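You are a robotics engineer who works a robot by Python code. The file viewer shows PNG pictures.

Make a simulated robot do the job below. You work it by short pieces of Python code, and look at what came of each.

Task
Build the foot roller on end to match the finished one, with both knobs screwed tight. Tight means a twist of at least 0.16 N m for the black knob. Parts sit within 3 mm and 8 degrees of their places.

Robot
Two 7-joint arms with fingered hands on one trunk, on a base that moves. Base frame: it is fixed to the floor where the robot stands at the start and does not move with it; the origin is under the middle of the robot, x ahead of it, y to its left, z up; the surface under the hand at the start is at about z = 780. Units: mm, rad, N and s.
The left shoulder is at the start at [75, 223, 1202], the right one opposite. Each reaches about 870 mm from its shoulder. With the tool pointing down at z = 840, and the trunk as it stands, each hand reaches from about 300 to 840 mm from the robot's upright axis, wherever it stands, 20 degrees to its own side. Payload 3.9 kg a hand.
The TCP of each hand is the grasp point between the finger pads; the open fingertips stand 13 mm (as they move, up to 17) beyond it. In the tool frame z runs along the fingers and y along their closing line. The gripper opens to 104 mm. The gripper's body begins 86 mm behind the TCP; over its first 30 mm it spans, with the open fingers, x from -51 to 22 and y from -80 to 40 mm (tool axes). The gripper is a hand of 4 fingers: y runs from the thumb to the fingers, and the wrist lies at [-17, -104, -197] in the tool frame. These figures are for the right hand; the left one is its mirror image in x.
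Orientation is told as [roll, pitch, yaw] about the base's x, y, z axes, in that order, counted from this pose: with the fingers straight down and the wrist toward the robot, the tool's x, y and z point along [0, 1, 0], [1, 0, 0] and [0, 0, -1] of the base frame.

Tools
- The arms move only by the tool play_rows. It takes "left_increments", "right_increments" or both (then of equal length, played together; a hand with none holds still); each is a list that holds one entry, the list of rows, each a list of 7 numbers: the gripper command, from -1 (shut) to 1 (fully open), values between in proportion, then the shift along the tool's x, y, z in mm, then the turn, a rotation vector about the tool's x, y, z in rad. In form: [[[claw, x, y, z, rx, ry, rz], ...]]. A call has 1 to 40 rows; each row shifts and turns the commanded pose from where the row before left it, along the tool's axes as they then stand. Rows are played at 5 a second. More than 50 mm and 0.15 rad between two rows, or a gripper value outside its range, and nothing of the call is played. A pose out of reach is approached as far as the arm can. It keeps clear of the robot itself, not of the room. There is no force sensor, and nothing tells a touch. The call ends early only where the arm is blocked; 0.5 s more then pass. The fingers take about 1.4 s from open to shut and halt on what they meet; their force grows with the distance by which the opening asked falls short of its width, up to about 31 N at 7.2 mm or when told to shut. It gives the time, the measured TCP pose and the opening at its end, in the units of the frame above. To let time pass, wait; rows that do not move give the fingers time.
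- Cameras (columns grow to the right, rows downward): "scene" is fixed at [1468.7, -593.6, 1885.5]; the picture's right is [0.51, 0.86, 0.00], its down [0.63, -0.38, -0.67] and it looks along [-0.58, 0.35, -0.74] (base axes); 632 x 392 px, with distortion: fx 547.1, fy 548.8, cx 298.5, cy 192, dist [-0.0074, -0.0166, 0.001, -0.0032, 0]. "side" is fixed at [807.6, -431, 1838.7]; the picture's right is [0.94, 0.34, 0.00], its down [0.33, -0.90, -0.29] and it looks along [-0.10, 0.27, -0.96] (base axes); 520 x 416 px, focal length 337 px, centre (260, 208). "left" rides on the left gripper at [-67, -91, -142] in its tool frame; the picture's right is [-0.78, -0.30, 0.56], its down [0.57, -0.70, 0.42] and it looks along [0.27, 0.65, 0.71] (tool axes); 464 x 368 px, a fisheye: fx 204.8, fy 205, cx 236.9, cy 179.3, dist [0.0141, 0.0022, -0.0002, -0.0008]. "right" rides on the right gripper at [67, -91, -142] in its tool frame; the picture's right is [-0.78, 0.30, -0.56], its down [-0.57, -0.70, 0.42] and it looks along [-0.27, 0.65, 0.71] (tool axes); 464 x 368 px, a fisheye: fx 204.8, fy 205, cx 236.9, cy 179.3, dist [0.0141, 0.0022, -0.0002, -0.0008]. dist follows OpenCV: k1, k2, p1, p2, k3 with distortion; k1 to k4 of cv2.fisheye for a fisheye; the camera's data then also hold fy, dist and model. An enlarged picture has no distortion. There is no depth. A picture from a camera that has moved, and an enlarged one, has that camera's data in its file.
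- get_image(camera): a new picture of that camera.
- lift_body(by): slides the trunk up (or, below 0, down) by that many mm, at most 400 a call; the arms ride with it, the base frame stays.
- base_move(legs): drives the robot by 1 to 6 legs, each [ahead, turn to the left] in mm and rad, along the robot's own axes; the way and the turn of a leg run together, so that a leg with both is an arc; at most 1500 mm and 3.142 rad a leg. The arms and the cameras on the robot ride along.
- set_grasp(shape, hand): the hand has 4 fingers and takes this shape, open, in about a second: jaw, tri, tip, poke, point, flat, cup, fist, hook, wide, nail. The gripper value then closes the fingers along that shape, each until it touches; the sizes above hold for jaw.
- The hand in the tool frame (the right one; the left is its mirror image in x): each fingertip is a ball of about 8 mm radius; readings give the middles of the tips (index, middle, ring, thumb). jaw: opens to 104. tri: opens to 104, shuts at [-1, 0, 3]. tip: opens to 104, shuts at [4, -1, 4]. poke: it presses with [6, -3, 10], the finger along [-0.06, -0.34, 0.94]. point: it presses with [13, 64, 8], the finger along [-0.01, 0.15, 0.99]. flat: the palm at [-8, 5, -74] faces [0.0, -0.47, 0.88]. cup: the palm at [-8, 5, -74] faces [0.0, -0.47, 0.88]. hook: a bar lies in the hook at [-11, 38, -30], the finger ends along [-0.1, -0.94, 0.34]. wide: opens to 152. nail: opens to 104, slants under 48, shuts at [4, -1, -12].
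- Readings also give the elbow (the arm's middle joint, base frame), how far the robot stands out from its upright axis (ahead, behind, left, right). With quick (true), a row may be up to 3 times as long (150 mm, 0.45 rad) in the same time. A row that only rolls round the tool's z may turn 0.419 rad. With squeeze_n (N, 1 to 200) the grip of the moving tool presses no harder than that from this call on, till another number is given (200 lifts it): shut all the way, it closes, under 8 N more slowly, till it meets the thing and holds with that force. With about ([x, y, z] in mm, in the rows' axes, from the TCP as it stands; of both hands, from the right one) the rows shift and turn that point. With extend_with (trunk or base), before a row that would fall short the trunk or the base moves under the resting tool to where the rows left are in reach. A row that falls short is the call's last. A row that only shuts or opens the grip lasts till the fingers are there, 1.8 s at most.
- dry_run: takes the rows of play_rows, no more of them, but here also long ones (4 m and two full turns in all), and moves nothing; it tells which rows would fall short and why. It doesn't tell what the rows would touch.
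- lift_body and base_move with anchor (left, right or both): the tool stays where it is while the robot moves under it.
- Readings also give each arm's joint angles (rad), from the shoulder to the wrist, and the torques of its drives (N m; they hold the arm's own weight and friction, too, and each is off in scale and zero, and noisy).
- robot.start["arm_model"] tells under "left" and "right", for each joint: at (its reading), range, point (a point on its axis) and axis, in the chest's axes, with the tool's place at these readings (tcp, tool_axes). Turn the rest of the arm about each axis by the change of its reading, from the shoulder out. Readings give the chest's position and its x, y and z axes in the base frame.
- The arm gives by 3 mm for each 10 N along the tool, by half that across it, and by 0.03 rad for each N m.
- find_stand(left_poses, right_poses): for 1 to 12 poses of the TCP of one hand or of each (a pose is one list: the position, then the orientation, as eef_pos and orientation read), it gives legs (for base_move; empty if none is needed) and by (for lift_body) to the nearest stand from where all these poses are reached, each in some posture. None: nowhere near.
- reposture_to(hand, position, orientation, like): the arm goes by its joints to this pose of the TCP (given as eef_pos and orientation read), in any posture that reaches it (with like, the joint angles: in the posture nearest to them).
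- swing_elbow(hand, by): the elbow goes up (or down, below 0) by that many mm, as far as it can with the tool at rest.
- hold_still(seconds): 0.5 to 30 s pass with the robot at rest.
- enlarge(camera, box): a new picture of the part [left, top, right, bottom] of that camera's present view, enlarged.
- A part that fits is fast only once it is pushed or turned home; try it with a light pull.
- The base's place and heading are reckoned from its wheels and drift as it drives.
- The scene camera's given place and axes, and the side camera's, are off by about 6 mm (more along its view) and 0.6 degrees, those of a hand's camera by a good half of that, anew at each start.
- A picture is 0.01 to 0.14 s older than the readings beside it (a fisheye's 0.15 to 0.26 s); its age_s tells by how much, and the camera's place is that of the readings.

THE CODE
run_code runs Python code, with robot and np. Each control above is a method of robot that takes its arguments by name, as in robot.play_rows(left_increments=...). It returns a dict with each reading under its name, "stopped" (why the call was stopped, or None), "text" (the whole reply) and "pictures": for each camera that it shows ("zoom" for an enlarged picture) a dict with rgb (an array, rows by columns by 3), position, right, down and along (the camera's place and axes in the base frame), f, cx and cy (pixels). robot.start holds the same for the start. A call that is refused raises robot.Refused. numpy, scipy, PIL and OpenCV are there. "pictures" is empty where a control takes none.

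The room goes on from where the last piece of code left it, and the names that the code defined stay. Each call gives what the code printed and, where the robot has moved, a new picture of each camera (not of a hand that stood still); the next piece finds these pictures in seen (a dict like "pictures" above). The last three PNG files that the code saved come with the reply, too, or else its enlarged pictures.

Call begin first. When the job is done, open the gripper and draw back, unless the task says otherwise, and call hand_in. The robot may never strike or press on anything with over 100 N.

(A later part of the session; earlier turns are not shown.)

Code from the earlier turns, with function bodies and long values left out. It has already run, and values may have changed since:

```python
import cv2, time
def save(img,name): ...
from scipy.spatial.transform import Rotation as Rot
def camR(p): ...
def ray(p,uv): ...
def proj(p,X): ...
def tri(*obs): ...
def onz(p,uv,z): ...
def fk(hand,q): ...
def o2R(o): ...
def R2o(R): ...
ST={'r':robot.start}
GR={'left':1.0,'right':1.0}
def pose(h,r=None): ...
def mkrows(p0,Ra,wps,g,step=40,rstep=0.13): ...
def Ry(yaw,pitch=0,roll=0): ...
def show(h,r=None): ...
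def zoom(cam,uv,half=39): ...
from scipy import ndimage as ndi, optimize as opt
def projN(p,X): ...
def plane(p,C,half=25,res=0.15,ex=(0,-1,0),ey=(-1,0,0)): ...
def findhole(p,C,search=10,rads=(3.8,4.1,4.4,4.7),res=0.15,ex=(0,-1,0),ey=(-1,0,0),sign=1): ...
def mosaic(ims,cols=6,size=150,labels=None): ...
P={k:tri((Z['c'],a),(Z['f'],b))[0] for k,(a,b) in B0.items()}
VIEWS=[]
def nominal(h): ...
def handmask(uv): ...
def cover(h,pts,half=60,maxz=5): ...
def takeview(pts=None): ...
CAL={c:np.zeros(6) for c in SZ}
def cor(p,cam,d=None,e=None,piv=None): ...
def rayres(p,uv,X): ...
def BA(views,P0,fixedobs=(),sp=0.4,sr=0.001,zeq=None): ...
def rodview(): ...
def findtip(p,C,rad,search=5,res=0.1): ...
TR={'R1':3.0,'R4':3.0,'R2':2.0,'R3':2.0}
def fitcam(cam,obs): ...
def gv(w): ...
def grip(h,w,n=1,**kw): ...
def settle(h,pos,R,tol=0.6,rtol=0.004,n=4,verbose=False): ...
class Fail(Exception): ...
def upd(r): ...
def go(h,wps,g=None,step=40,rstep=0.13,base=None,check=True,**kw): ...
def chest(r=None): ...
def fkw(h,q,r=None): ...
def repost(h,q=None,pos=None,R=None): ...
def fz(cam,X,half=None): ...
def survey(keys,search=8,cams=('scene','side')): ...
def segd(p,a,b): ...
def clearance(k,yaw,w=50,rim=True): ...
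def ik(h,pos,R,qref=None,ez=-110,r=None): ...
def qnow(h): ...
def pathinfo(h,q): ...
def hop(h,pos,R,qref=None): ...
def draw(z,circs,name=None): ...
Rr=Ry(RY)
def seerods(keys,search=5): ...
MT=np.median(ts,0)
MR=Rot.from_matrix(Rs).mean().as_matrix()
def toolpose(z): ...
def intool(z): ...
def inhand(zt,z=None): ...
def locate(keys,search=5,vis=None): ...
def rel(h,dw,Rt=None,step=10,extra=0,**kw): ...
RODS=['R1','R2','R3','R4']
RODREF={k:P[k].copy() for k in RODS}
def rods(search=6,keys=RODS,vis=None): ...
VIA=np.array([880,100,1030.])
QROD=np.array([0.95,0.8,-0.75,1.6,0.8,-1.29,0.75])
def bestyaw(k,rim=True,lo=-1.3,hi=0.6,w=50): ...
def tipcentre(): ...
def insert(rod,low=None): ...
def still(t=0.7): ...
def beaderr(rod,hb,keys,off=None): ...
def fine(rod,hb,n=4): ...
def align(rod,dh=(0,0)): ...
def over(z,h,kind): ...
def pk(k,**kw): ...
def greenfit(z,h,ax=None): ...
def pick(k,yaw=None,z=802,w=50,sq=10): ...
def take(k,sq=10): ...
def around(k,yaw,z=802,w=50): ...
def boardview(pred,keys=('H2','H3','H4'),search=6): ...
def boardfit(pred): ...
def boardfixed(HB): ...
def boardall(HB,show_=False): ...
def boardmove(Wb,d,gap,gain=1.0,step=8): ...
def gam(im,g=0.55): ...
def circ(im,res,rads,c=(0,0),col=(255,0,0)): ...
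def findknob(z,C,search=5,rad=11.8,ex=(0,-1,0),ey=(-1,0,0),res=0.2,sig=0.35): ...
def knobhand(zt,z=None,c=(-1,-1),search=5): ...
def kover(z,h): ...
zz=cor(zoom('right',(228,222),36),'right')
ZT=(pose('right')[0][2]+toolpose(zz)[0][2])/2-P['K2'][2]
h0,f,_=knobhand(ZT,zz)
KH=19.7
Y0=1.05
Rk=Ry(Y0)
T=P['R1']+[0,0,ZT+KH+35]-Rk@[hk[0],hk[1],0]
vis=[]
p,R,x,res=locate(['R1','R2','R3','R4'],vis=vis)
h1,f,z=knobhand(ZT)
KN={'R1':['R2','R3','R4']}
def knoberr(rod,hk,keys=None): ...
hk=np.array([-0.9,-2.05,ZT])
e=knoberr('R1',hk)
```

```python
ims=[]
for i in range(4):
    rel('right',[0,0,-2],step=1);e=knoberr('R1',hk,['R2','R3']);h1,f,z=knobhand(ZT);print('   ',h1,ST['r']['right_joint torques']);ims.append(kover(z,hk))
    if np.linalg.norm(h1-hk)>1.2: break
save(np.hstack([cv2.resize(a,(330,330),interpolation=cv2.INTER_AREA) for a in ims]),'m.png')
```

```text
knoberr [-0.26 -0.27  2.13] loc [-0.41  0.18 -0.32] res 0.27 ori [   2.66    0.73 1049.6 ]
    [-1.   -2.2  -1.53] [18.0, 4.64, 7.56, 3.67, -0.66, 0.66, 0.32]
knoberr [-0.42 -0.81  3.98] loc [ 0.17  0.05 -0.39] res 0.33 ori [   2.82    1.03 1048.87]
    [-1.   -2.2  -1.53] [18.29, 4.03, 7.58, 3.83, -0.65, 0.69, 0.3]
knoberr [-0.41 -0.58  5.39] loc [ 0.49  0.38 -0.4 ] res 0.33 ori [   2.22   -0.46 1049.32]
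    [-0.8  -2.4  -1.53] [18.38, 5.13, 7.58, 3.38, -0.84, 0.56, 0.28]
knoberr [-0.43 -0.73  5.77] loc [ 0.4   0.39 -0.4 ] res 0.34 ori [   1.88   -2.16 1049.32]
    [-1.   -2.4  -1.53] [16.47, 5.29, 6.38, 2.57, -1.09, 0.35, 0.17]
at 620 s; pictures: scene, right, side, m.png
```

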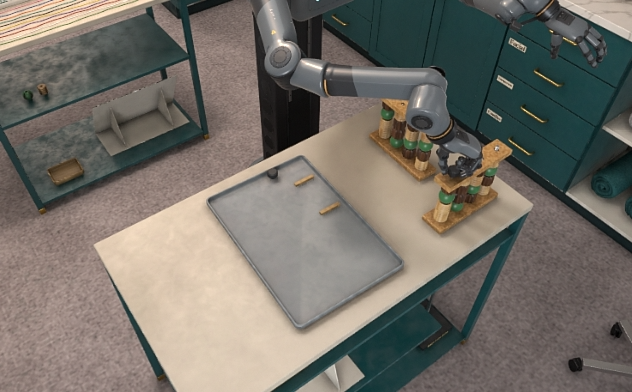

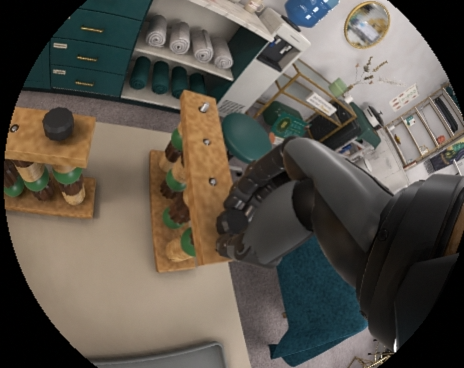

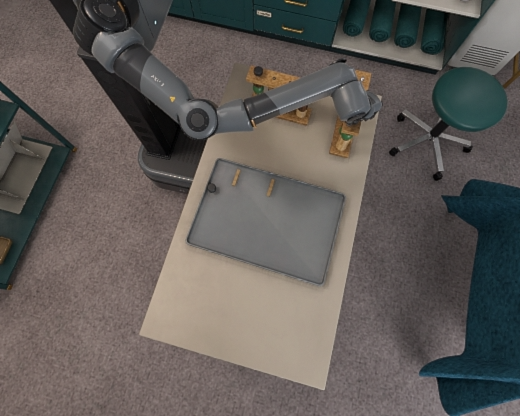

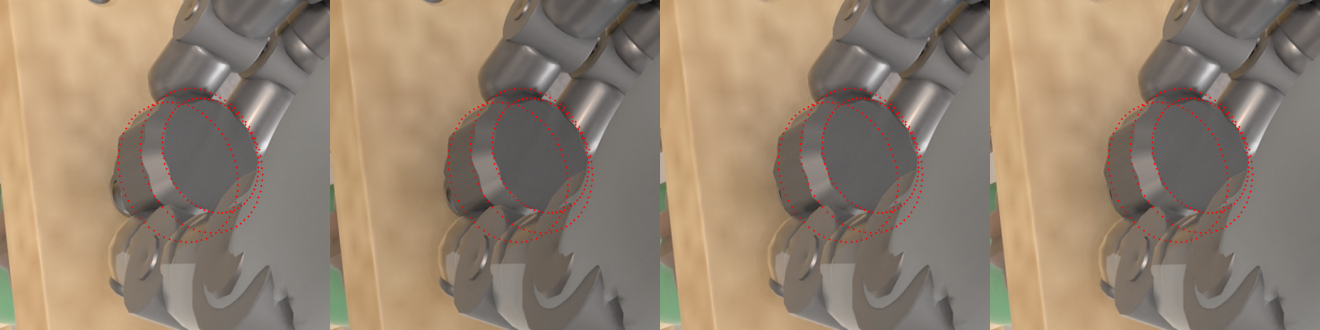

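```python
def turn(h,ang,c,dz=0.0,rs=0.1,**kw):
    n=int(np.ceil(abs(ang)/rs));rows=[[GR[h],0,0,dz/n,0,0,ang/n]]*n
    a={h+'_increments':[rows],'about':[float(c[0]),float(c[1]),0.0]}
    try: t=robot.dry_run(**a)['text']
    except Exception as ex: t=robot.dry_run(**{h+'_increments':[rows]})['text']
    if 'every row is in reach' not in t: print(t);raise Fail('dry')
    return upd(robot.play_rows(**a,**kw))
for i in range(3):
    turn('right',0.55,hk,0.15);e=knoberr('R1',hk);print('   ',ST['r']['right_joint torques'])
h1,f,z=knobhand(ZT);print(h1);show('right')
save(np.hstack([kover(z,hk)[:389],fz('scene',P['R2']+[0,0,-50],70)['rgb']]),'m.png')
```

```text
knoberr [-0.91 -0.6   5.35] loc [ 0.36  0.66 -0.33] res 0.16 ori [  3.75   2.95 500.53]
    [15.74, 4.45, 7.45, 3.18, -1.25, 0.49, 0.28]
knoberr [-0.59 -0.22  5.03] loc [0.42 0.8  0.13] res 0.14 ori [  1.17   1.27 -45.38]
    [16.09, 3.56, 7.21, 3.05, -1.31, 0.16, 0.18]
knoberr [-1.67  0.08  5.96] loc [ 0.2   0.08 -0.22] res 0.34 ori [   1.9    -0.67 -594.07]
    [17.9, 3.44, 6.88, 3.33, -1.79, 0.34, 0.3]
[-1.4  -3.   -1.53]
right t 627.2 pos [889.7, 166.6, 969.0] ori [0.002, 0.0, -0.595] w 19.9 elbow [523.4, -4.0, 1096.8] q [0.981, 0.401, -0.77, 1.236, 0.298, -1.635, 1.417] chestz 1222.1
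at 627 s; pictures: scene, right, side, m.png
```

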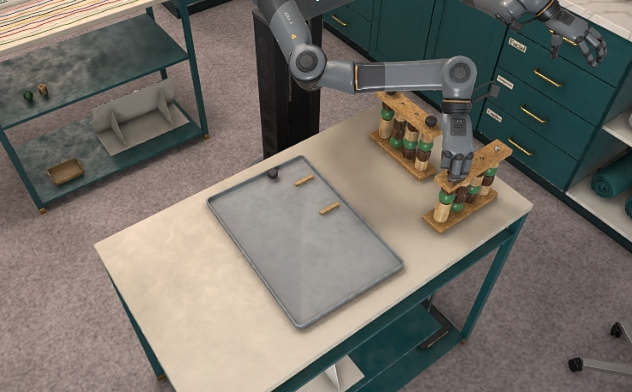

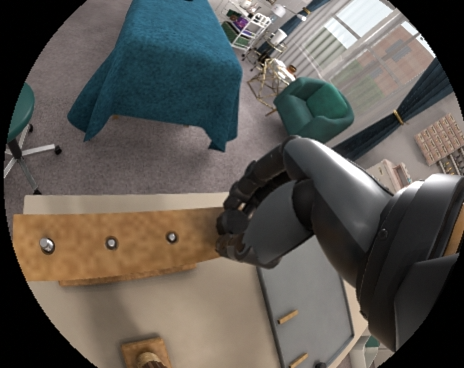

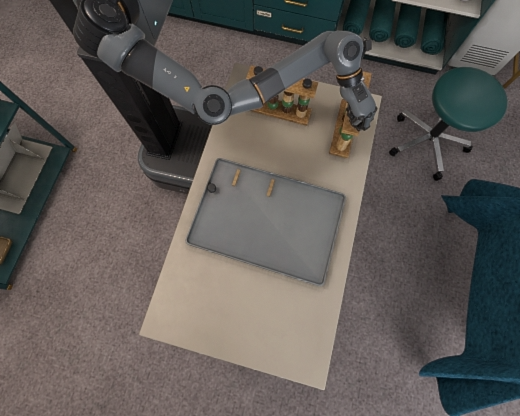

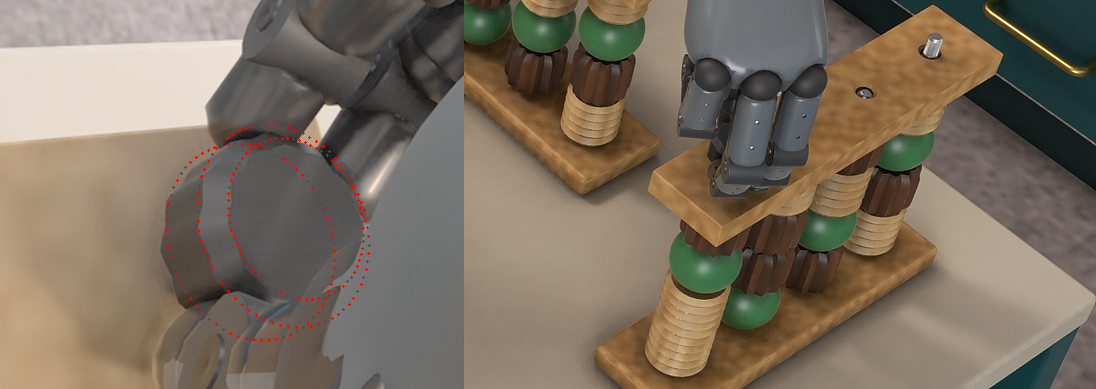

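```python
KT={'R1':970.3}
def knobz(rod,p,R,z=None):
    c=R.T@(np.r_[P[rod][:2],KT[rod]]-p)
    h,f,z=knobhand(c[2],z,c[:2],search=3.5)
    o,d=ray(intool(z),f['uv']);o=p+R@o;d=R@d
    t=((P[rod][:2]-o[:2])@d[:2])/(d[:2]@d[:2]);X=o+t*d
    return X[2],np.linalg.norm(X[:2]-P[rod][:2]),f,z,h
def back(rod,ang=1.65,y0=1.05):
    grip('right',43,n=2)
    p,R=pose('right');Rn=Ry(y0);T=np.r_[P[rod][:2],KT[rod]+0.5]-Rn@[-1,-2,0]
    go('right',[(p+[0,0,1.5],R),(T,Rn)],rstep=0.13);still(0.9)
    p,R,x,res=locate(KN[rod]);zt,lat,f,z,h=knobz(rod,p,R)
    print('knob top %.2f lat %.2f sc %.3f'%(zt,lat,f['score']),'loc',x[:3],'in hand',h,R.T@(np.r_[P[rod][:2],zt]-p))
    return p,R,zt,lat,z,h
p,R,zt,lat,z,h=back('R1')
save(kover(z,h),'m.png')
```

```text
knob top 970.50 lat 0.12 sc 0.013 loc [ 0.43  0.37 -0.18] in hand [-2.97 -1.57  1.24] [-2.97 -1.77  1.05]
at 633 s; pictures: scene, right, side, m.png
```

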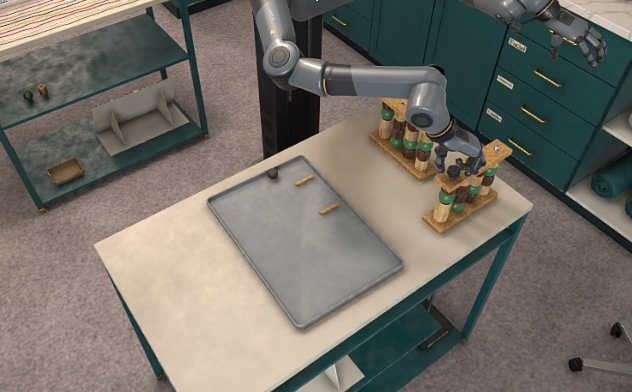

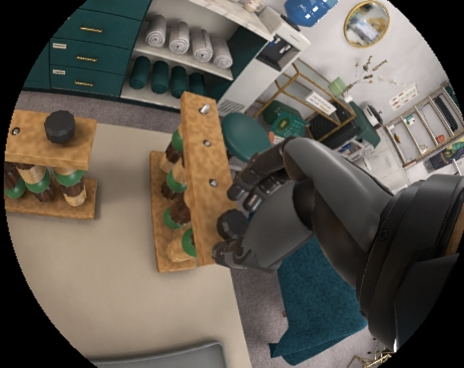

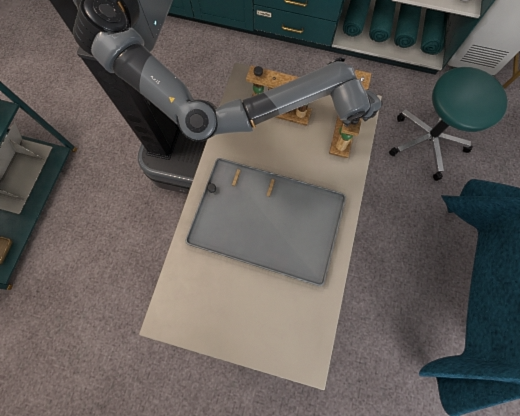

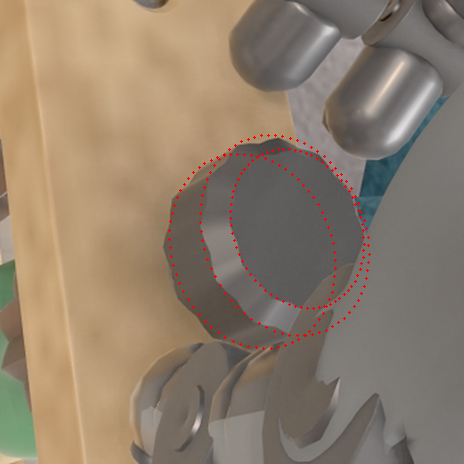

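```python
LOG=[]
def centre(rod,p,R,zt,dz=-1.6):
    for i in range(3):
        e=np.r_[P[rod][:2],zt]-(p+R@[-1,-2,dz])
        if np.hypot(e[0],e[1])<1.0 and abs(e[2])<1.0: break
        rel('right',0.8*e);still(0.8);p,R,x,res=locate(KN[rod][:2])
    return R.T@(np.r_[P[rod][:2],zt]-p)
def stroke(rod,c,sq=14,ang=1.65,press=1.0,dz=0.4):
    grip('right',0,squeeze_n=sq);still(1.0)
    z0=cor(zoom('right',(228,222),36),'right')
    if press: rel('right',[0,0,-press])
    turn('right',ang,c,dz,rs=0.11);still(0.6)
    z1=cor(zoom('right',(228,222),36),'right');tq=ST['r']['right_joint torques']
    p,R,x,res=locate(KN[rod]);print('  after: loc',x,'res %.2f'%res,'yaw %.3f'%R2o(R)[2],tq)
    if np.linalg.norm(x[:2])>3 or res>0.8: raise Fail('base moved?')
    return z0,z1
def cycles(rod,n,st,**kw):
    ims=[]
    p,R,zt,lat,z,h=st
    for i in range(n):
        if lat<1.0: KT[rod]=zt
        c=centre(rod,p,R,KT[rod]);z0,z1=stroke(rod,c,**kw)
        ims+=[gam(z0['rgb'][90:380,120:410]),gam(z1['rgb'][90:380,120:410])]
        p,R,zt,lat,z,h=back(rod);LOG.append(zt)
        save(mosaic(ims,6,190),'m.png')
    return p,R,zt,lat,z,h
st=cycles('R1',3,(p,R,zt,lat,z,h))
```

```text
after: loc [ 0.93  0.72  0.51  0.1  -0.09  2.21] res 0.28 yaw -0.607 [16.33, 3.77, 6.3, 2.04, -1.69, -0.19, 0.26]
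knob top 970.30 lat 0.13 sc -0.007 loc [-0.4   0.44 -0.25] in hand [-3.5  -3.31  1.1 ] [-3.5  -3.11  1.29]
  after: loc [ 1.49  1.21 -0.29 -0.13 -0.09  0.63] res 0.25 yaw -0.596 [15.5, 3.18, 5.96, 2.54, -1.25, -0.3, 0.18]
knob top 969.94 lat 0.03 sc 0.006 loc [-0.06  1.53 -0.18] in hand [-2.67 -4.11  1.12] [-2.87 -3.91  1.48]
  after: loc [ 0.62  0.92  0.13 -0.04 -0.08  1.72] res 0.24 yaw -0.597 [16.19, 4.1, 6.54, 2.49, -1.66, -0.09, 0.27]
knob top 969.90 lat 0.28 sc 0.027 loc [-1.34  0.88 -0.39] in hand [-2.38 -2.83  1.05] [-2.18 -2.63  1.09]
at 675 s; pictures: scene, side, m.png
```

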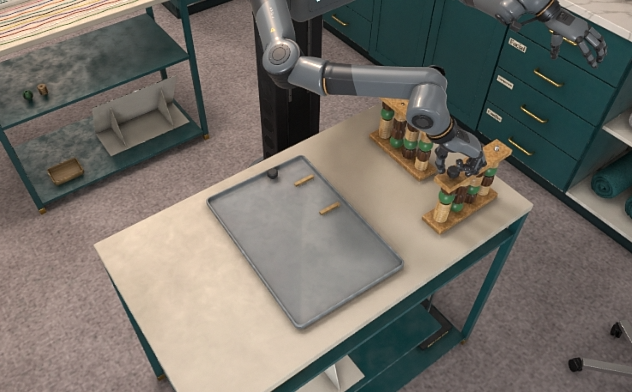

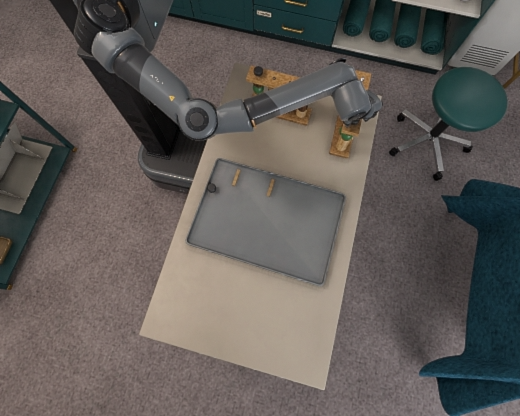

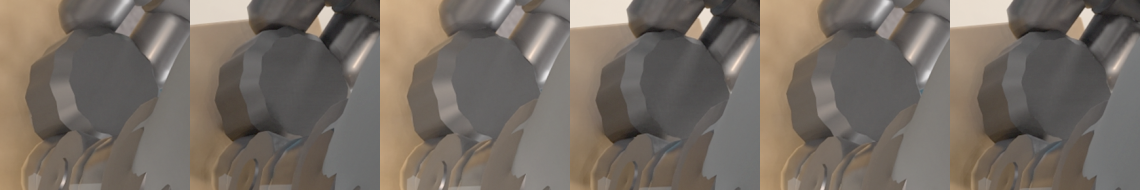

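```python
st=cycles('R1',5,st);print(np.round(LOG,2))
```

```text
after: loc [ 0.23  1.34 -0.41 -0.13 -0.06 -0.01] res 0.24 yaw -0.595 [17.56, 3.69, 7.03, 2.92, -1.79, 0.25, 0.26]
knob top 969.49 lat 0.25 sc 0.025 loc [-0.83  1.19 -0.33] in hand [-2.61 -3.17  1.83] [-2.61 -2.77  2.24]
  after: loc [-0.1   1.53 -0.04 -0.1  -0.09  1.71] res 0.24 yaw -0.602 [16.58, 2.68, 6.15, 2.28, -1.17, -0.01, 0.24]
knob top 968.97 lat 0.19 sc 0.023 loc [-0.65  1.43 -0.03] in hand [-1.94 -2.73  0.73] [-2.34 -2.53  1.25]
  after: loc [-0.11  2.27 -0.02 -0.1  -0.11  1.92] res 0.30 yaw -0.590 [17.72, 4.42, 7.43, 2.55, -1.98, 0.1, 0.26]
knob top 968.73 lat 0.40 sc 0.004 loc [-0.65  0.1   0.16] in hand [-2.99 -2.8   1.12] [-2.79 -2.4   1.36]
  after: loc [-1.    1.47 -0.59 -0.15 -0.05 -1.48] res 0.43 yaw -0.601 [17.66, 3.86, 7.27, 2.2, -1.89, 0.15, 0.33]
knob top 968.53 lat 0.12 sc -0.019 loc [-0.52  2.12  0.09] in hand [-4.35 -4.21  0.8 ] [-4.35 -4.01  1.  ]
  after: loc [ 0.55  1.72  0.08 -0.04 -0.08  1.3 ] res 0.23 yaw -0.598 [16.73, 4.12, 7.01, 2.05, -1.5, -0.25, 0.16]
knob top 968.14 lat 0.25 sc -0.017 loc [ 0.09  2.01 -0.23] in hand [-2.98 -3.43 -1.25] [-2.98 -3.03 -0.86]
[970.3  969.94 969.9  969.49 968.97 968.73 968.53 968.14]
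at 746 s; pictures: scene, right, side, m.png
```

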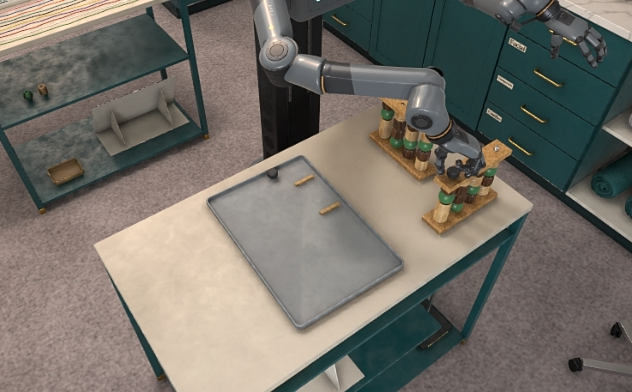

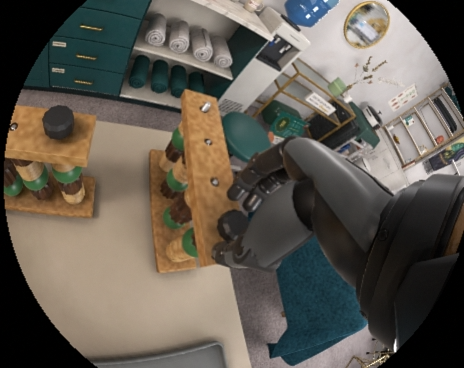

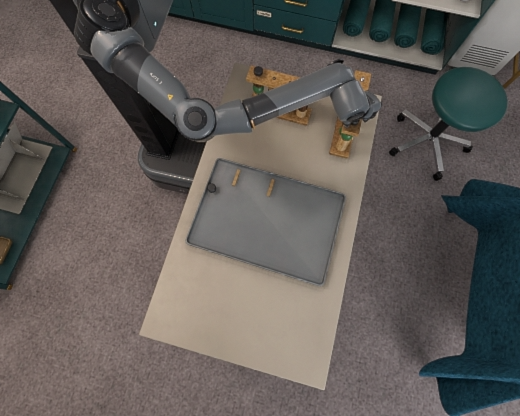

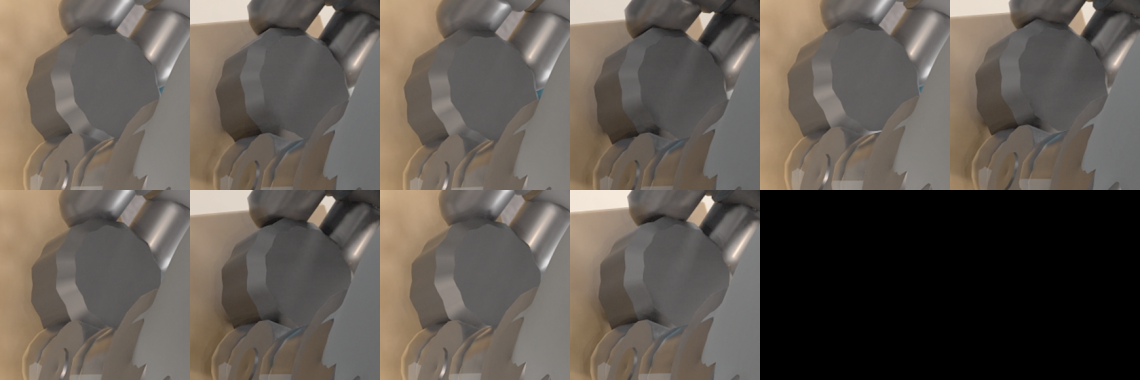

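```python
def track(keys,gain=0.6):
    q=cor(nominal('right'),'right');obs=[]
    for k in keys:
        z=cor(zoom('right',proj(q,P[k]),36),'right'); f=findtip(z,P[k],TR[k],search=6)
        if f['score']>0.045: obs.append((k,z,f['uv']))
    if len(obs)<2: print('track: too few');return
    pc,Rc=toolpose(obs[0][1]); pr,Rr_=pose('right');p0=(pc+pr)/2; R=Rot.from_matrix([Rc,Rr_]).mean().as_matrix()
    c=np.mean([P[k] for k in RODS],0)
    def mp(x,k): return c+Rot.from_rotvec([0,0,x[2]/100]).apply(P[k]-c)+[x[0],x[1],0]
    s=opt.least_squares(lambda x:np.concatenate([rayres(intool(z),uv,R.T@(mp(x,k)-p0-[0,0,x[3]]))[0]/0.2 for k,z,uv in obs]+[[x[3]/0.45],x[:3]/10]),np.zeros(4))
    x=s.x.copy();x[:3]*=gain;new={k:mp(x,k) for k in RODS};P.update(new)
    d=P['R4']-P['R1'];print('  track',s.x[:3],'R1',P['R1'][:2],'yaw %.4f'%np.arctan2(-d[0],d[1]))
def back(rod,y0=1.05):
    grip('right',43,n=2)
    p,R=pose('right');Rn=Ry(y0);T=np.r_[P[rod][:2],KT[rod]+0.0]-Rn@[-1,-2,0]
    go('right',[(p+[0,0,1.5],R),(T,Rn)],rstep=0.13);still(0.9)
    track(KN[rod])
    p,R,x,res=locate(KN[rod]);zt,lat,f,z,h=knobz(rod,p,R)
    print('knob top %.2f lat %.2f sc %.3f'%(zt,lat,f['score']),'loc',x[:3],'in hand',R.T@(np.r_[P[rod][:2],zt]-p))
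    return p,R,zt,lat,z,h
track(KN['R1'],0.9)
p,R,x,res=locate(KN['R1']);zt,lat,f,z,h=knobz('R1',p,R)
st=cycles('R1',7,(p,R,zt,lat,z,h),press=0.5);print(np.round(LOG,2))
```

```text
track [-0.09 -2.01  0.2 ] R1 [886.47 165.32] yaw 0.0824
  after: loc [ 0.48 -0.32 -0.03 -0.1  -0.1   2.1 ] res 0.26 yaw -0.597 [17.54, 3.31, 7.35, 2.83, -1.52, 0.33, 0.3]
  track [ 0.5   0.13 -0.02] R1 [886.76 165.4 ] yaw 0.0823
knob top 967.80 lat 0.04 sc 0.005 loc [-0.2  -0.03 -0.22] in hand [-2.69  0.07 -1.56]
  after: loc [-1.24  0.5  -0.48 -0.09 -0.   -1.74] res 0.33 yaw -0.600 [20.54, 3.05, 8.6, 3.36, -2.26, 0.3, 0.31]
  track [ 1.31 -0.02  0.57] R1 [887.81 165.42] yaw 0.0857
knob top 967.60 lat 0.12 sc 0.024 loc [-0.56  0.05 -0.37] in hand [-1.3  -1.43  0.54]
  after: loc [-0.23 -0.47 -0.08 -0.07 -0.05  0.41] res 0.17 yaw -0.599 [16.59, 2.97, 6.9, 2.08, -1.29, 0.25, 0.32]
  track [0.5  0.08 0.42] R1 [888.3  165.48] yaw 0.0882
knob top 967.26 lat 0.04 sc 0.020 loc [-0.12  0.03 -0.28] in hand [-2.53  0.59  0.27]
  after: loc [-0.75  1.05 -0.97 -0.32 -0.09 -0.86] res 0.45 yaw -0.605 [17.34, 4.83, 7.47, 0.33, -1.94, -0.09, 0.32]
  track [ 0.35 -0.38  0.21] R1 [888.61 165.26] yaw 0.0894
knob top 966.90 lat 0.03 sc 0.010 loc [-0.17  0.08 -0.26] in hand [-2.56 -3.56 -0.08]
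  after: loc [-0.27  1.62 -0.54 -0.04  0.05 -4.18] res 0.60 yaw -0.603 [19.97, 2.39, 8.83, 3.5, -1.84, 0.57, 0.38]
  track [ 1.27 -1.43  0.95] R1 [889.81 164.44] yaw 0.0951
knob top 966.90 lat 0.00 sc 0.003 loc [-0.42  0.63 -0.29] in hand [-2.43 -2.18 -1.62]
  after: loc [ 0.21  1.85 -0.3  -0.08 -0.08 -0.44] res 0.44 yaw -0.603 [18.42, 3.37, 8.28, 1.75, -1.72, 0.33, 0.37]
  track [-0.49 -1.16  0.06] R1 [889.55 163.75] yaw 0.0955
knob top 965.98 lat 0.05 sc 0.022 loc [ 0.18  0.46 -0.41] in hand [-1.38 -1.91  1.69]
no tip R2 -0.009408939494069055
no tip R3 -0.007604758241359477
no tip R4 -0.010184163082356711
Traceback (most recent call last):
  File "code86", line 23, in <module>
    st=cycles('R1',7,(p,R,zt,lat,z,h),press=0.5);print(np.round(LOG,2))
  File "code84", line 22, in cycles
    c=centre(rod,p,R,KT[rod]);z0,z1=stroke(rod,c,**kw)
                                    ~~~~~~^^^^^^^^^^^^
  File "code84", line 14, in stroke
    p,R,x,res=locate(KN[rod]);print('  after: loc',x,'res %.2f'%res,'yaw %.3f'%R2o(R)[2],tq)
              ~~~~~~^^^^^^^^^
  File "code38", line 8, in locate
    if not obs: raise Fail('no tips')
                ^^^^^^^^^^^^^^^^^^^^^
Fail: no tips
at 843 s; pictures: scene, right, side, m.png
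```

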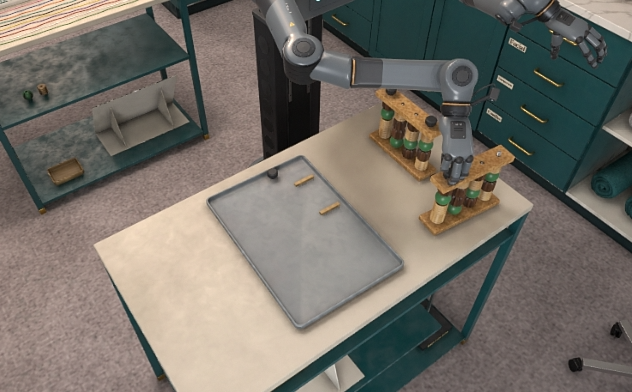

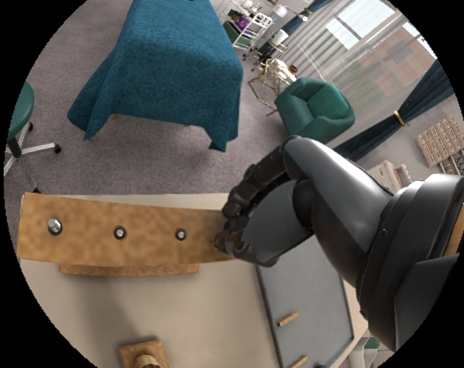

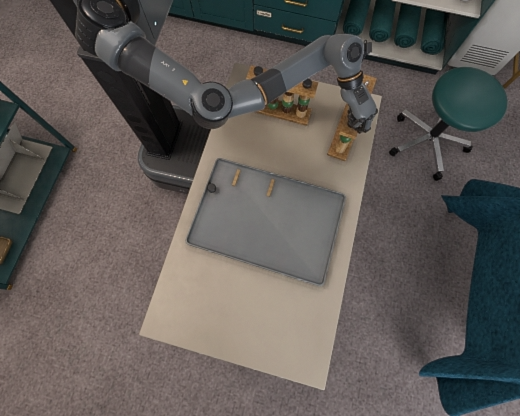

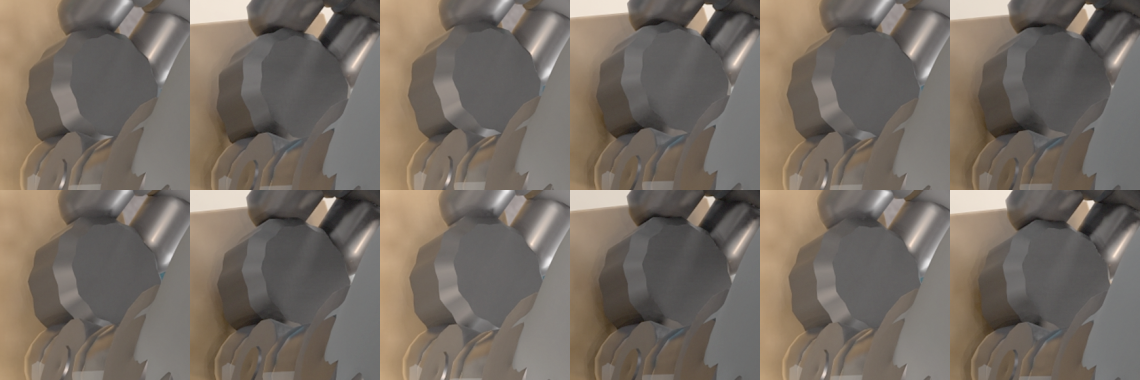

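```python
show('right');print(ST['r']['right_joint torques'],ST['r']['right_fingertips'])
a=fz('scene',[885,240,860],70);b=fz('side',[885,240,870],55)
z=cor(zoom('right',(228,222),36),'right')
save(np.hstack([a['rgb'],b['rgb'][:389]]),'m.png');save(gam(z['rgb']),'o.png')
```

```text
right t 843.2 pos [892.8, 164.1, 965.3] ori [0.0, -0.001, -0.59] w 16.9 elbow [542.1, -31.4, 1141.7] q [1.112, 0.562, -1.049, 1.283, 0.576, -1.557, 1.574] chestz 1222.5
[17.75, 4.62, 8.07, 1.46, -1.62, -0.31, 0.26] [[7.3, 7.9, 2.6], [-11.8, 16.8, 4.0], [-29.9, -4.3, -64.0], [1.4, -20.1, 2.6]]
at 843 s; pictures: m.png, o.png
```

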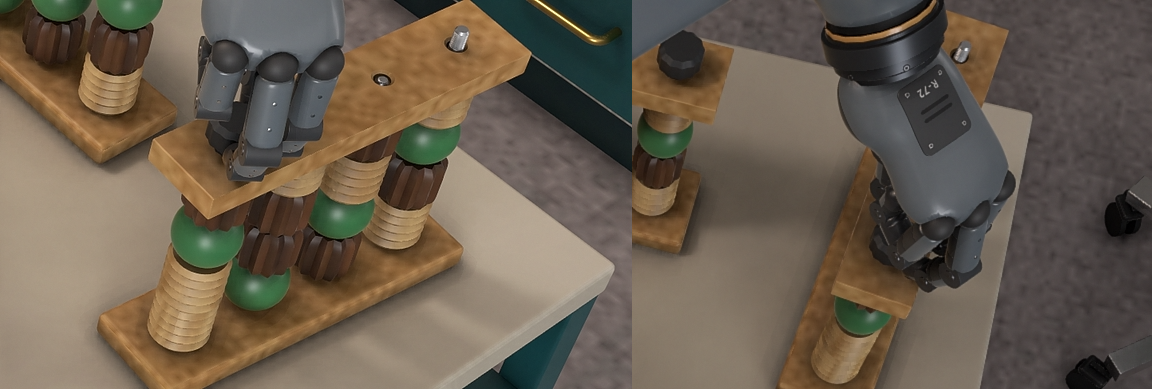

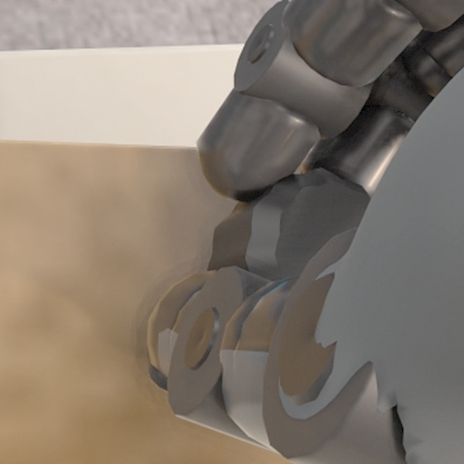

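```python
print(tri((a,(459,31)),(b,(331,45))))
for w in(22,28,36,46,56): grip('right',w,n=2)
still(0.5);p,R=pose('right');go('right',[(p+[0,0,45],R)],step=12)
go('right',[(VIA,Rr)]);hop('right',[800,-40,1020],Ry(0.0));still(0.8)
a=fz('scene',[885,240,900],60);b=fz('side',[885,240,900],50)
save(np.hstack([a['rgb'],b['rgb'][:389]]),'m.png')
```

```text
(array([889.13, 312.43, 953.27]), [0.4, 0.4])
at 855 s; pictures: scene, right, side, m.png
```

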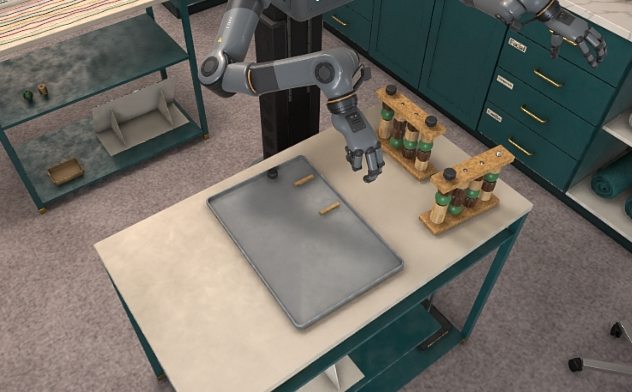

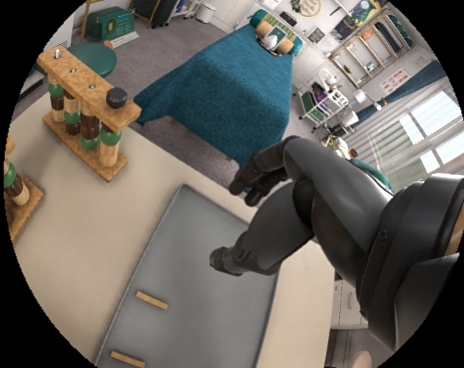

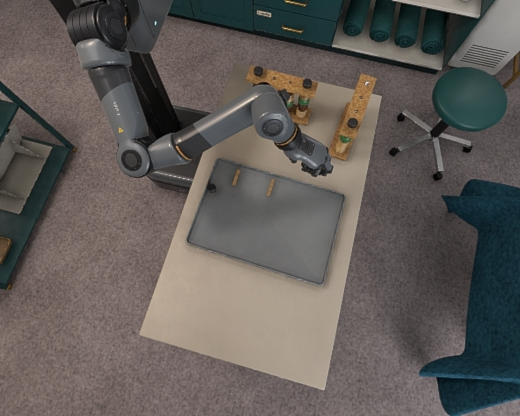

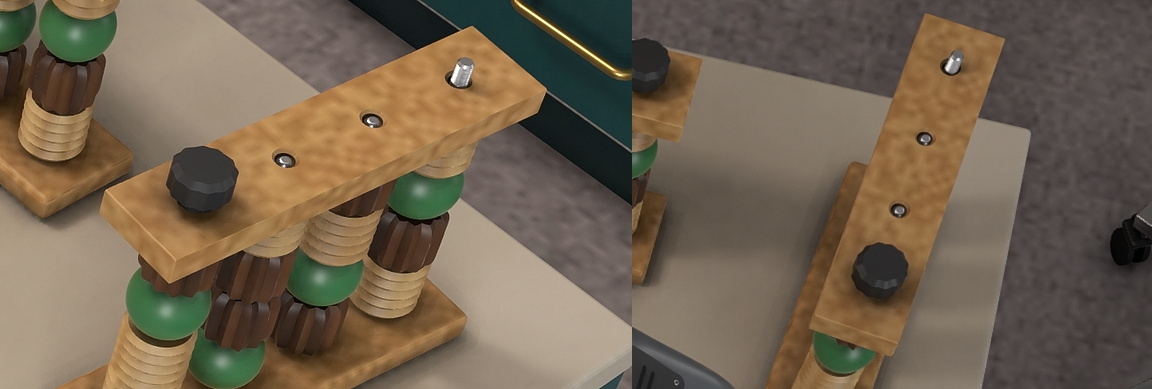

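```python
for k,ua,ub in [('R2',(285,160),(267,211)),('R3',(372,121),(293,139)),('R4',(466,62),(325,54))]:
    X,rs=tri((a,ua),(b,ub));print(k,X,rs);P[k][:2]=onz(b,ub,P[k][2])[:2]
P['R1'][:2]=P['R2'][:2]-(P['R4']-P['R2'])[:2]/2
def rods(search=6,keys=RODS,vis=None,need=4):
    obs=[]
    for cam in('scene','side'):
        z=fz(cam,np.mean([P[k] for k in RODS],0),56 if cam=='scene' else 46)
        for k in keys:
            f=findtip(z,P[k],TR[k],search=search)
            if vis is not None: vis.append(f['vis'])
            if f['score']>0.028: obs.append((cam,k,f['X']))
    c=np.mean([RODREF[k] for k in RODS],0)
    def mp(x,k): return c+Rot.from_rotvec([0,0,x[2]/100]).apply(RODREF[k]-c)+[x[0],x[1],0]
    x0=opt.least_squares(lambda x:np.concatenate([(mp(x,k)-P[k])[:2] for k in RODS]),np.zeros(3)).x
    s=opt.least_squares(lambda x:np.concatenate([(mp(x,k)-X)[:2] for _,k,X in obs]),x0,loss='cauchy',f_scale=0.7)
    rr=np.linalg.norm(s.fun.reshape(-1,2),axis=1)
    print('rods shift',s.x,'res',rr.round(1))
    if (rr<0.9).sum()<need: raise Fail('rods unsure')
    for k in RODS: P[k]=mp(s.x,k)
rods(keys=['R2','R3','R4']);print([P[k] for k in RODS])
def knobtri(C,vis):
    fs=[]
    for cam in('scene','side'):
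        z=fz(cam,C);f=findknob(z,C,search=5);fs.append((z,f['uv']));vis.append(f['vis'])
    return tri(*fs)
vis=[]
for C in (np.r_[P['R1'][:2],965.7],np.array([564,232,965.]),np.array([718.7,240.6,965.])): print(knobtri(C,vis))
save(mosaic(vis,6,200),'m.png')
```

```text
R2 [886.89 207.87 942.47] [0.3, 0.3]
R3 [888.64 259.81 942.18] [0.0, 0.0]
R4 [890.35 312.7  954.74] [0.0, 0.0]
rods shift [  7.36 -10.11 -11.93] res [0.2 0.3 0.7 0.5 0.3]
[array([884.12, 156.81, 956.24]), array([886.6 , 208.69, 942.83]), array([888.7 , 260.64, 942.5 ]), array([890.59, 312.71, 956.07])]
(array([885.07, 156.31, 965.97]), [0.1, 0.1])
(array([563.27, 233.  , 965.97]), [0.2, 0.2])
(array([719.23, 240.88, 966.45]), [0.2, 0.2])
at 855 s; pictures: m.png
```

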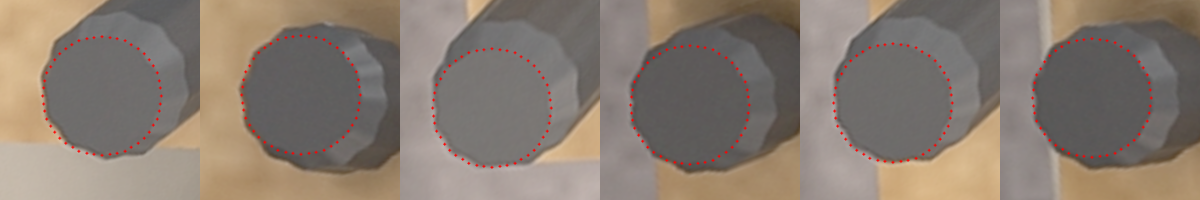

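```python
c0=np.mean([RODREF[k] for k in RODS],0);d0=RODREF['R4']-RODREF['R1'];d0[2]=0;d0/=np.linalg.norm(d0)
for i,k in enumerate(RODS): RODREF[k]=np.r_[(c0+d0*52*(i-1.5))[:2],RODREF[k][2]]
rods(keys=['R2','R3','R4']);print(P['R1'])
def axis():
    d=P['R4']-P['R1'];d[2]=0;d/=np.linalg.norm(d);return d,np.arctan2(-d[0],d[1])
ur,YAW=axis()
r=upd(robot.set_grasp(shape='tri',hand='left'));grip('left',76)
RL=o2R([-0.52,0,YAW]);TL=np.r_[(P['R4']+6*ur)[:2],938.7]-RL@[1,-0.7,3.5]
QL=np.array([0.8,0.7,-0.5,1.5,0.3,-1.2,0.6])
for s in(80,0):
    q,e=ik('left',TL-s*RL[:,2],RL,QL);print(q,e,fkw('left',q)[2][3])
q,e=ik('left',TL-80*RL[:,2],RL,QL);pa=pathinfo('left',q);print(pa[::2])
assert e<3 and pa[:,2].min()>990
hop('left',TL-80*RL[:,2],RL,QL);still(0.8);show('left');print(ST['r']['left_fingertips'])
```

```text
rods shift [  7.48 -10.13 -11.59] res [0.2 0.3 0.6 0.5 0.3]
[884.65 156.75 956.24]
[ 1.07  0.64 -0.85  1.28  1.19 -0.89  0.73] 0.0014909403974470267 [ 462.04  592.84 1143.12]
[ 1.11  0.59 -1.1   1.21  1.19 -0.68  0.84] 0.0026280774075842584 [ 469.91  575.66 1140.13]
[[ 775.77  686.99 1024.31]
 [ 818.07  615.82  999.93]
 [ 848.58  542.96  987.73]
 [ 869.15  473.76  986.4 ]
 [ 882.83  411.87  994.65]
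 [ 893.12  359.21 1011.66]]
Traceback (most recent call last):
  File "code90", line 13, in <module>
    assert e<3 and pa[:,2].min()>990
           ^^^^^^^^^^^^^^^^^^^^^^^^^
AssertionError
at 857 s; pictures: scene, left, side, 1780_zoom.png, 1781_zoom.png
```

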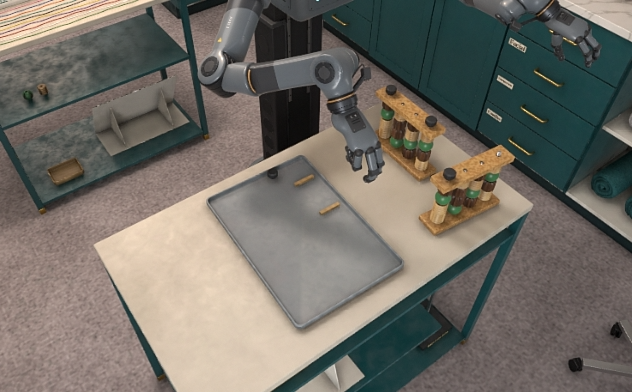

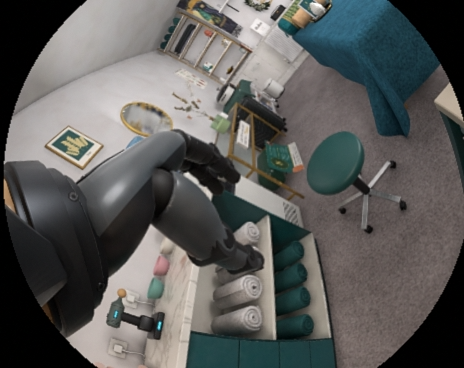

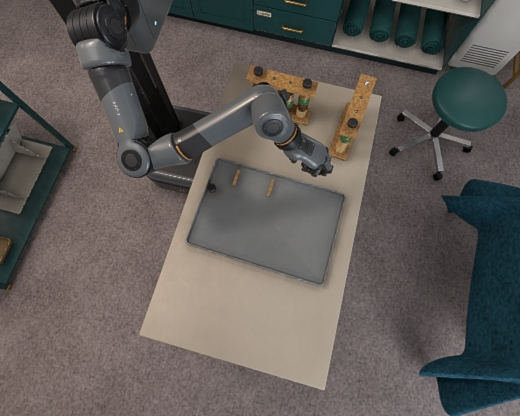

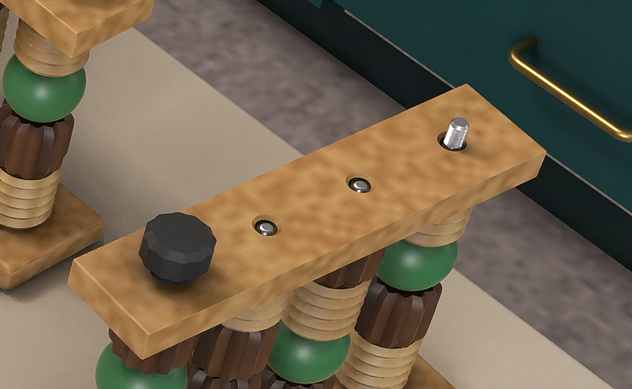

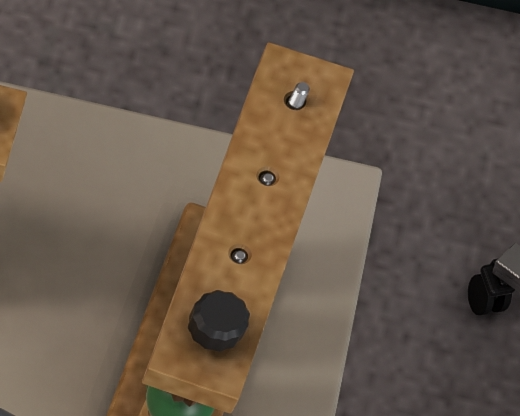

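```python
hop('left',TL-90*RL[:,2],RL,QL);still(0.8);show('left');print(ST['r']['left_fingertips'])
go('left',[(TL-40*RL[:,2],RL)],step=15);still(0.9);show('left');print(TL-40*RL[:,2]-pose('left')[0])
LV=[]
def leftview(keys,vis):
    q=cor(nominal('left'),'left');obs={}
    for k in keys:
        uv=proj(q,P[k]);z0=zoom('left',uv,36);z=cor(z0,'left');f=findtip(z,P[k],TR[k],search=7);vis.append(f['vis'])
        print(k,uv,f['X']-P[k],round(f['score'],3))
        if f['score']>0.045: obs[k]=(z0,f['uv'],P[k].copy())
    LV.append(dict(pose=pose('left'),obs=obs))
vis=[];leftview(['R2','R3','R4'],vis);save(mosaic(vis,3,200),'m.png')
```

```text
left t 859.5 pos [893.1, 364.9, 1020.0] ori [-0.517, 0.004, -0.034] w 75.9 elbow [460.0, 585.6, 1135.9] q [1.049, 0.621, -0.77, 1.281, 1.164, -0.951, 0.703] chestz 1222.9
[[-10.3, 44.9, 4.5], [10.7, 45.8, 3.9], [29.8, -7.1, -53.6], [0.1, -46.6, 3.5]]
left t 861.6 pos [894.2, 339.7, 978.5] ori [-0.522, -0.005, -0.044] w 75.9 elbow [460.7, 573.3, 1116.4] q [1.012, 0.552, -0.806, 1.239, 1.105, -0.874, 0.71] chestz 1222.9
[-1.89 -0.37 -1.55]
R2 [345.59 197.41] [5.6 0.  0. ] 0.06
R3 [309.27 212.84] [6.3 0.7 0. ] 0.091
R4 [265.92 223.04] [6.1 0.8 0. ] 0.142
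at 862 s; pictures: scene, left, side, m.png
```

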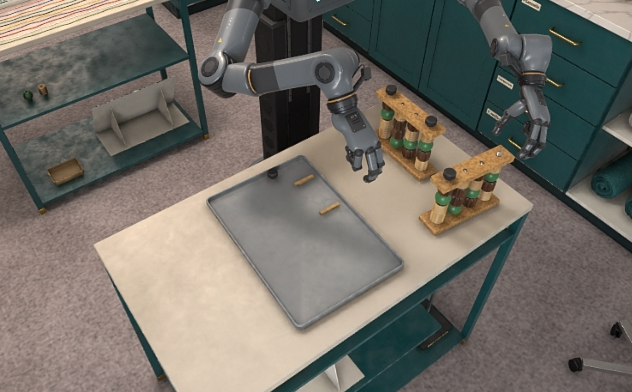

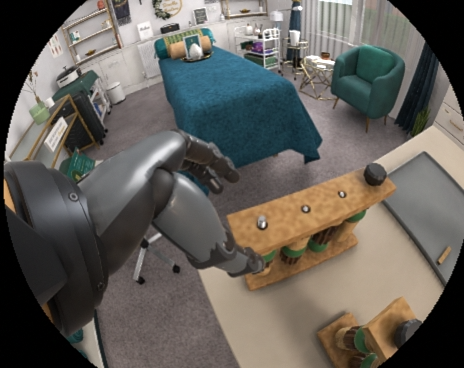

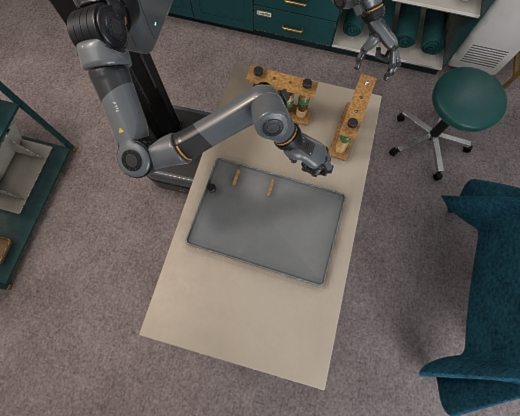

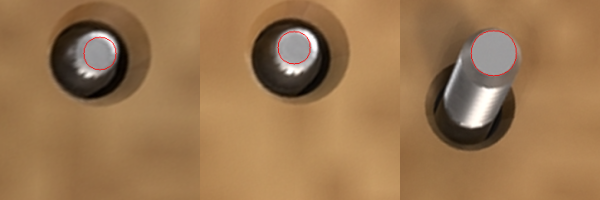

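```python
def tipsover(h,cam,C=None,half=None):
    p,R=pose(h);z=fz(cam,p if C is None else C,half);im=gam(z['rgb'],0.7).copy()
    for t in np.array(ST['r'][h+'_fingertips'])[[0,1,3]]:
        X=p+R@t;u=proj(z,X);cv2.circle(im,(int(round(u[0])),int(round(u[1]))),int(round(8*z['f']/((X-z['position'])@z['along']))),(255,0,0),1)
    return im
save(np.hstack([tipsover('left','scene'),tipsover('left','side')[:389]]),'m.png')
z=cor(zoom('left',(240,215),70),'left');im=gam(z['rgb'],0.6).copy();p,R=pose('left')
for t in np.array(ST['r']['left_fingertips'])[[0,1,3]]:
    X=p+R@t;u=proj(z,X);cv2.circle(im,(int(round(u[0])),int(round(u[1]))),int(round(8*z['f']/((X-z['position'])@z['along']))),(255,0,0),1)
save(im,'o.png')
```

```text
at 862 s; pictures: m.png, o.png
```

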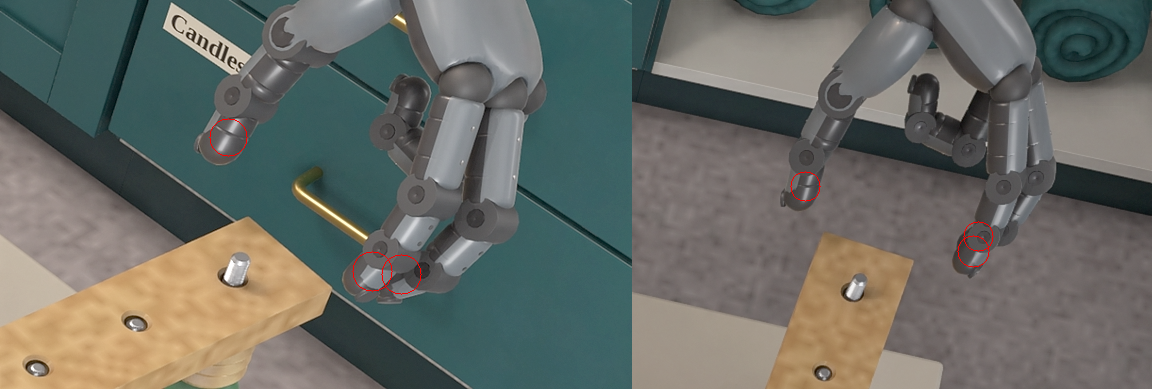

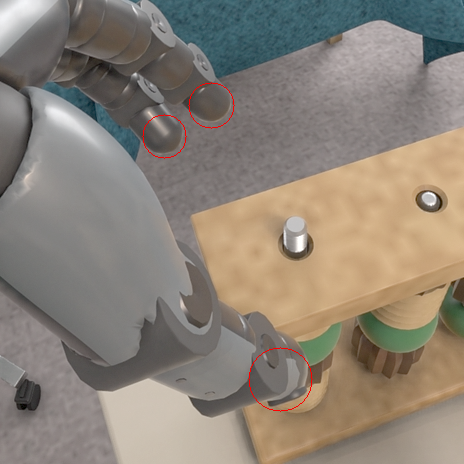

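```python
pl0,Rl0=pose('left',robot.start);q0=cor(robot.start['pictures']['left'],'left')
MRL=Rl0.T@camR(q0).T;print(Rl0.T@(q0['position']-pl0));p,R=pose('left');print(R.T@(z['position']-p))
zz=cor(VIEWS[1]['zs'][0][0],'right',np.zeros(6));print('right nominal',MT-MR@CAL['right'][:3])
MTL=np.array([-67.3,-91.0,-142.0])
def intoolL(z):
    q=dict(z);q['position']=MTL.copy();q['right'],q['down'],q['along']=MRL.T;return q
OFFL=np.array([-4.,0,-2.])
def locateL(keys,vis=None,search=6,knob=None):
    global OFFL
    pr,Rr_=pose('left');q=intoolL(cor(nominal('left'),'left'));obs=[]
    for k in keys:
        X=Rr_.T@(P[k]-pr-OFFL);z=cor(zoom('left',proj(q,X),36),'left')
        zw=dict(z);zw['position']=pr+OFFL+Rr_@MTL;zw['right'],zw['down'],zw['along']=(Rr_@MRL).T
        f=findtip(zw,P[k],TR[k],search=search)
        if vis is not None: vis.append(f['vis'])
        if f['score']>0.045: obs.append((P[k],z,f['uv']))
        else: print('no tip',k)
    if len(obs)<2: raise Fail('no tips')
    def f(x):
        Rx=Rot.from_rotvec(x[3:]*1e-3).as_matrix()@Rr_
        return np.concatenate([(x-np.r_[OFFL,0,0,0])/[4,4,4,4,4,5]]+[rayres(intoolL(z),uv,Rx.T@(X-pr-x[:3]))[0]/0.2 for X,z,uv in obs])
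    s=opt.least_squares(f,np.r_[OFFL,0,0,0]);OFFL=s.x[:3].copy()
    return pr+s.x[:3],Rot.from_rotvec(s.x[3:]*1e-3).as_matrix()@Rr_,s.x,np.abs(s.fun[6:]).max()*0.2
for i in range(2): print(locateL(['R2','R3','R4'])[2:])
sc=fz('scene',p);sd_=fz('side',p)
X,rs=tri((sc,(219,145)),(sd_,(167,195)));print(X-(p+R@np.array(ST['r']['left_fingertips'][3])),rs)
```

```text
[ -67.08  -91.07 -140.7 ]
[ -67.33  -91.44 -141.42]
right nominal [  66.3   -91.07 -142.52]
(array([-6.18, -1.85, -1.81, -0.64,  0.53,  3.58]), np.float64(0.30435550768254416))
(array([-6.04, -2.  , -2.05, -0.14,  0.59,  2.94]), np.float64(0.28748453914147376))
[-1.25 -2.32 -4.26] [0.0, 0.0]
at 862 s; pictures: 1802_zoom.png, 1803_zoom.png, 1804_zoom.png
```

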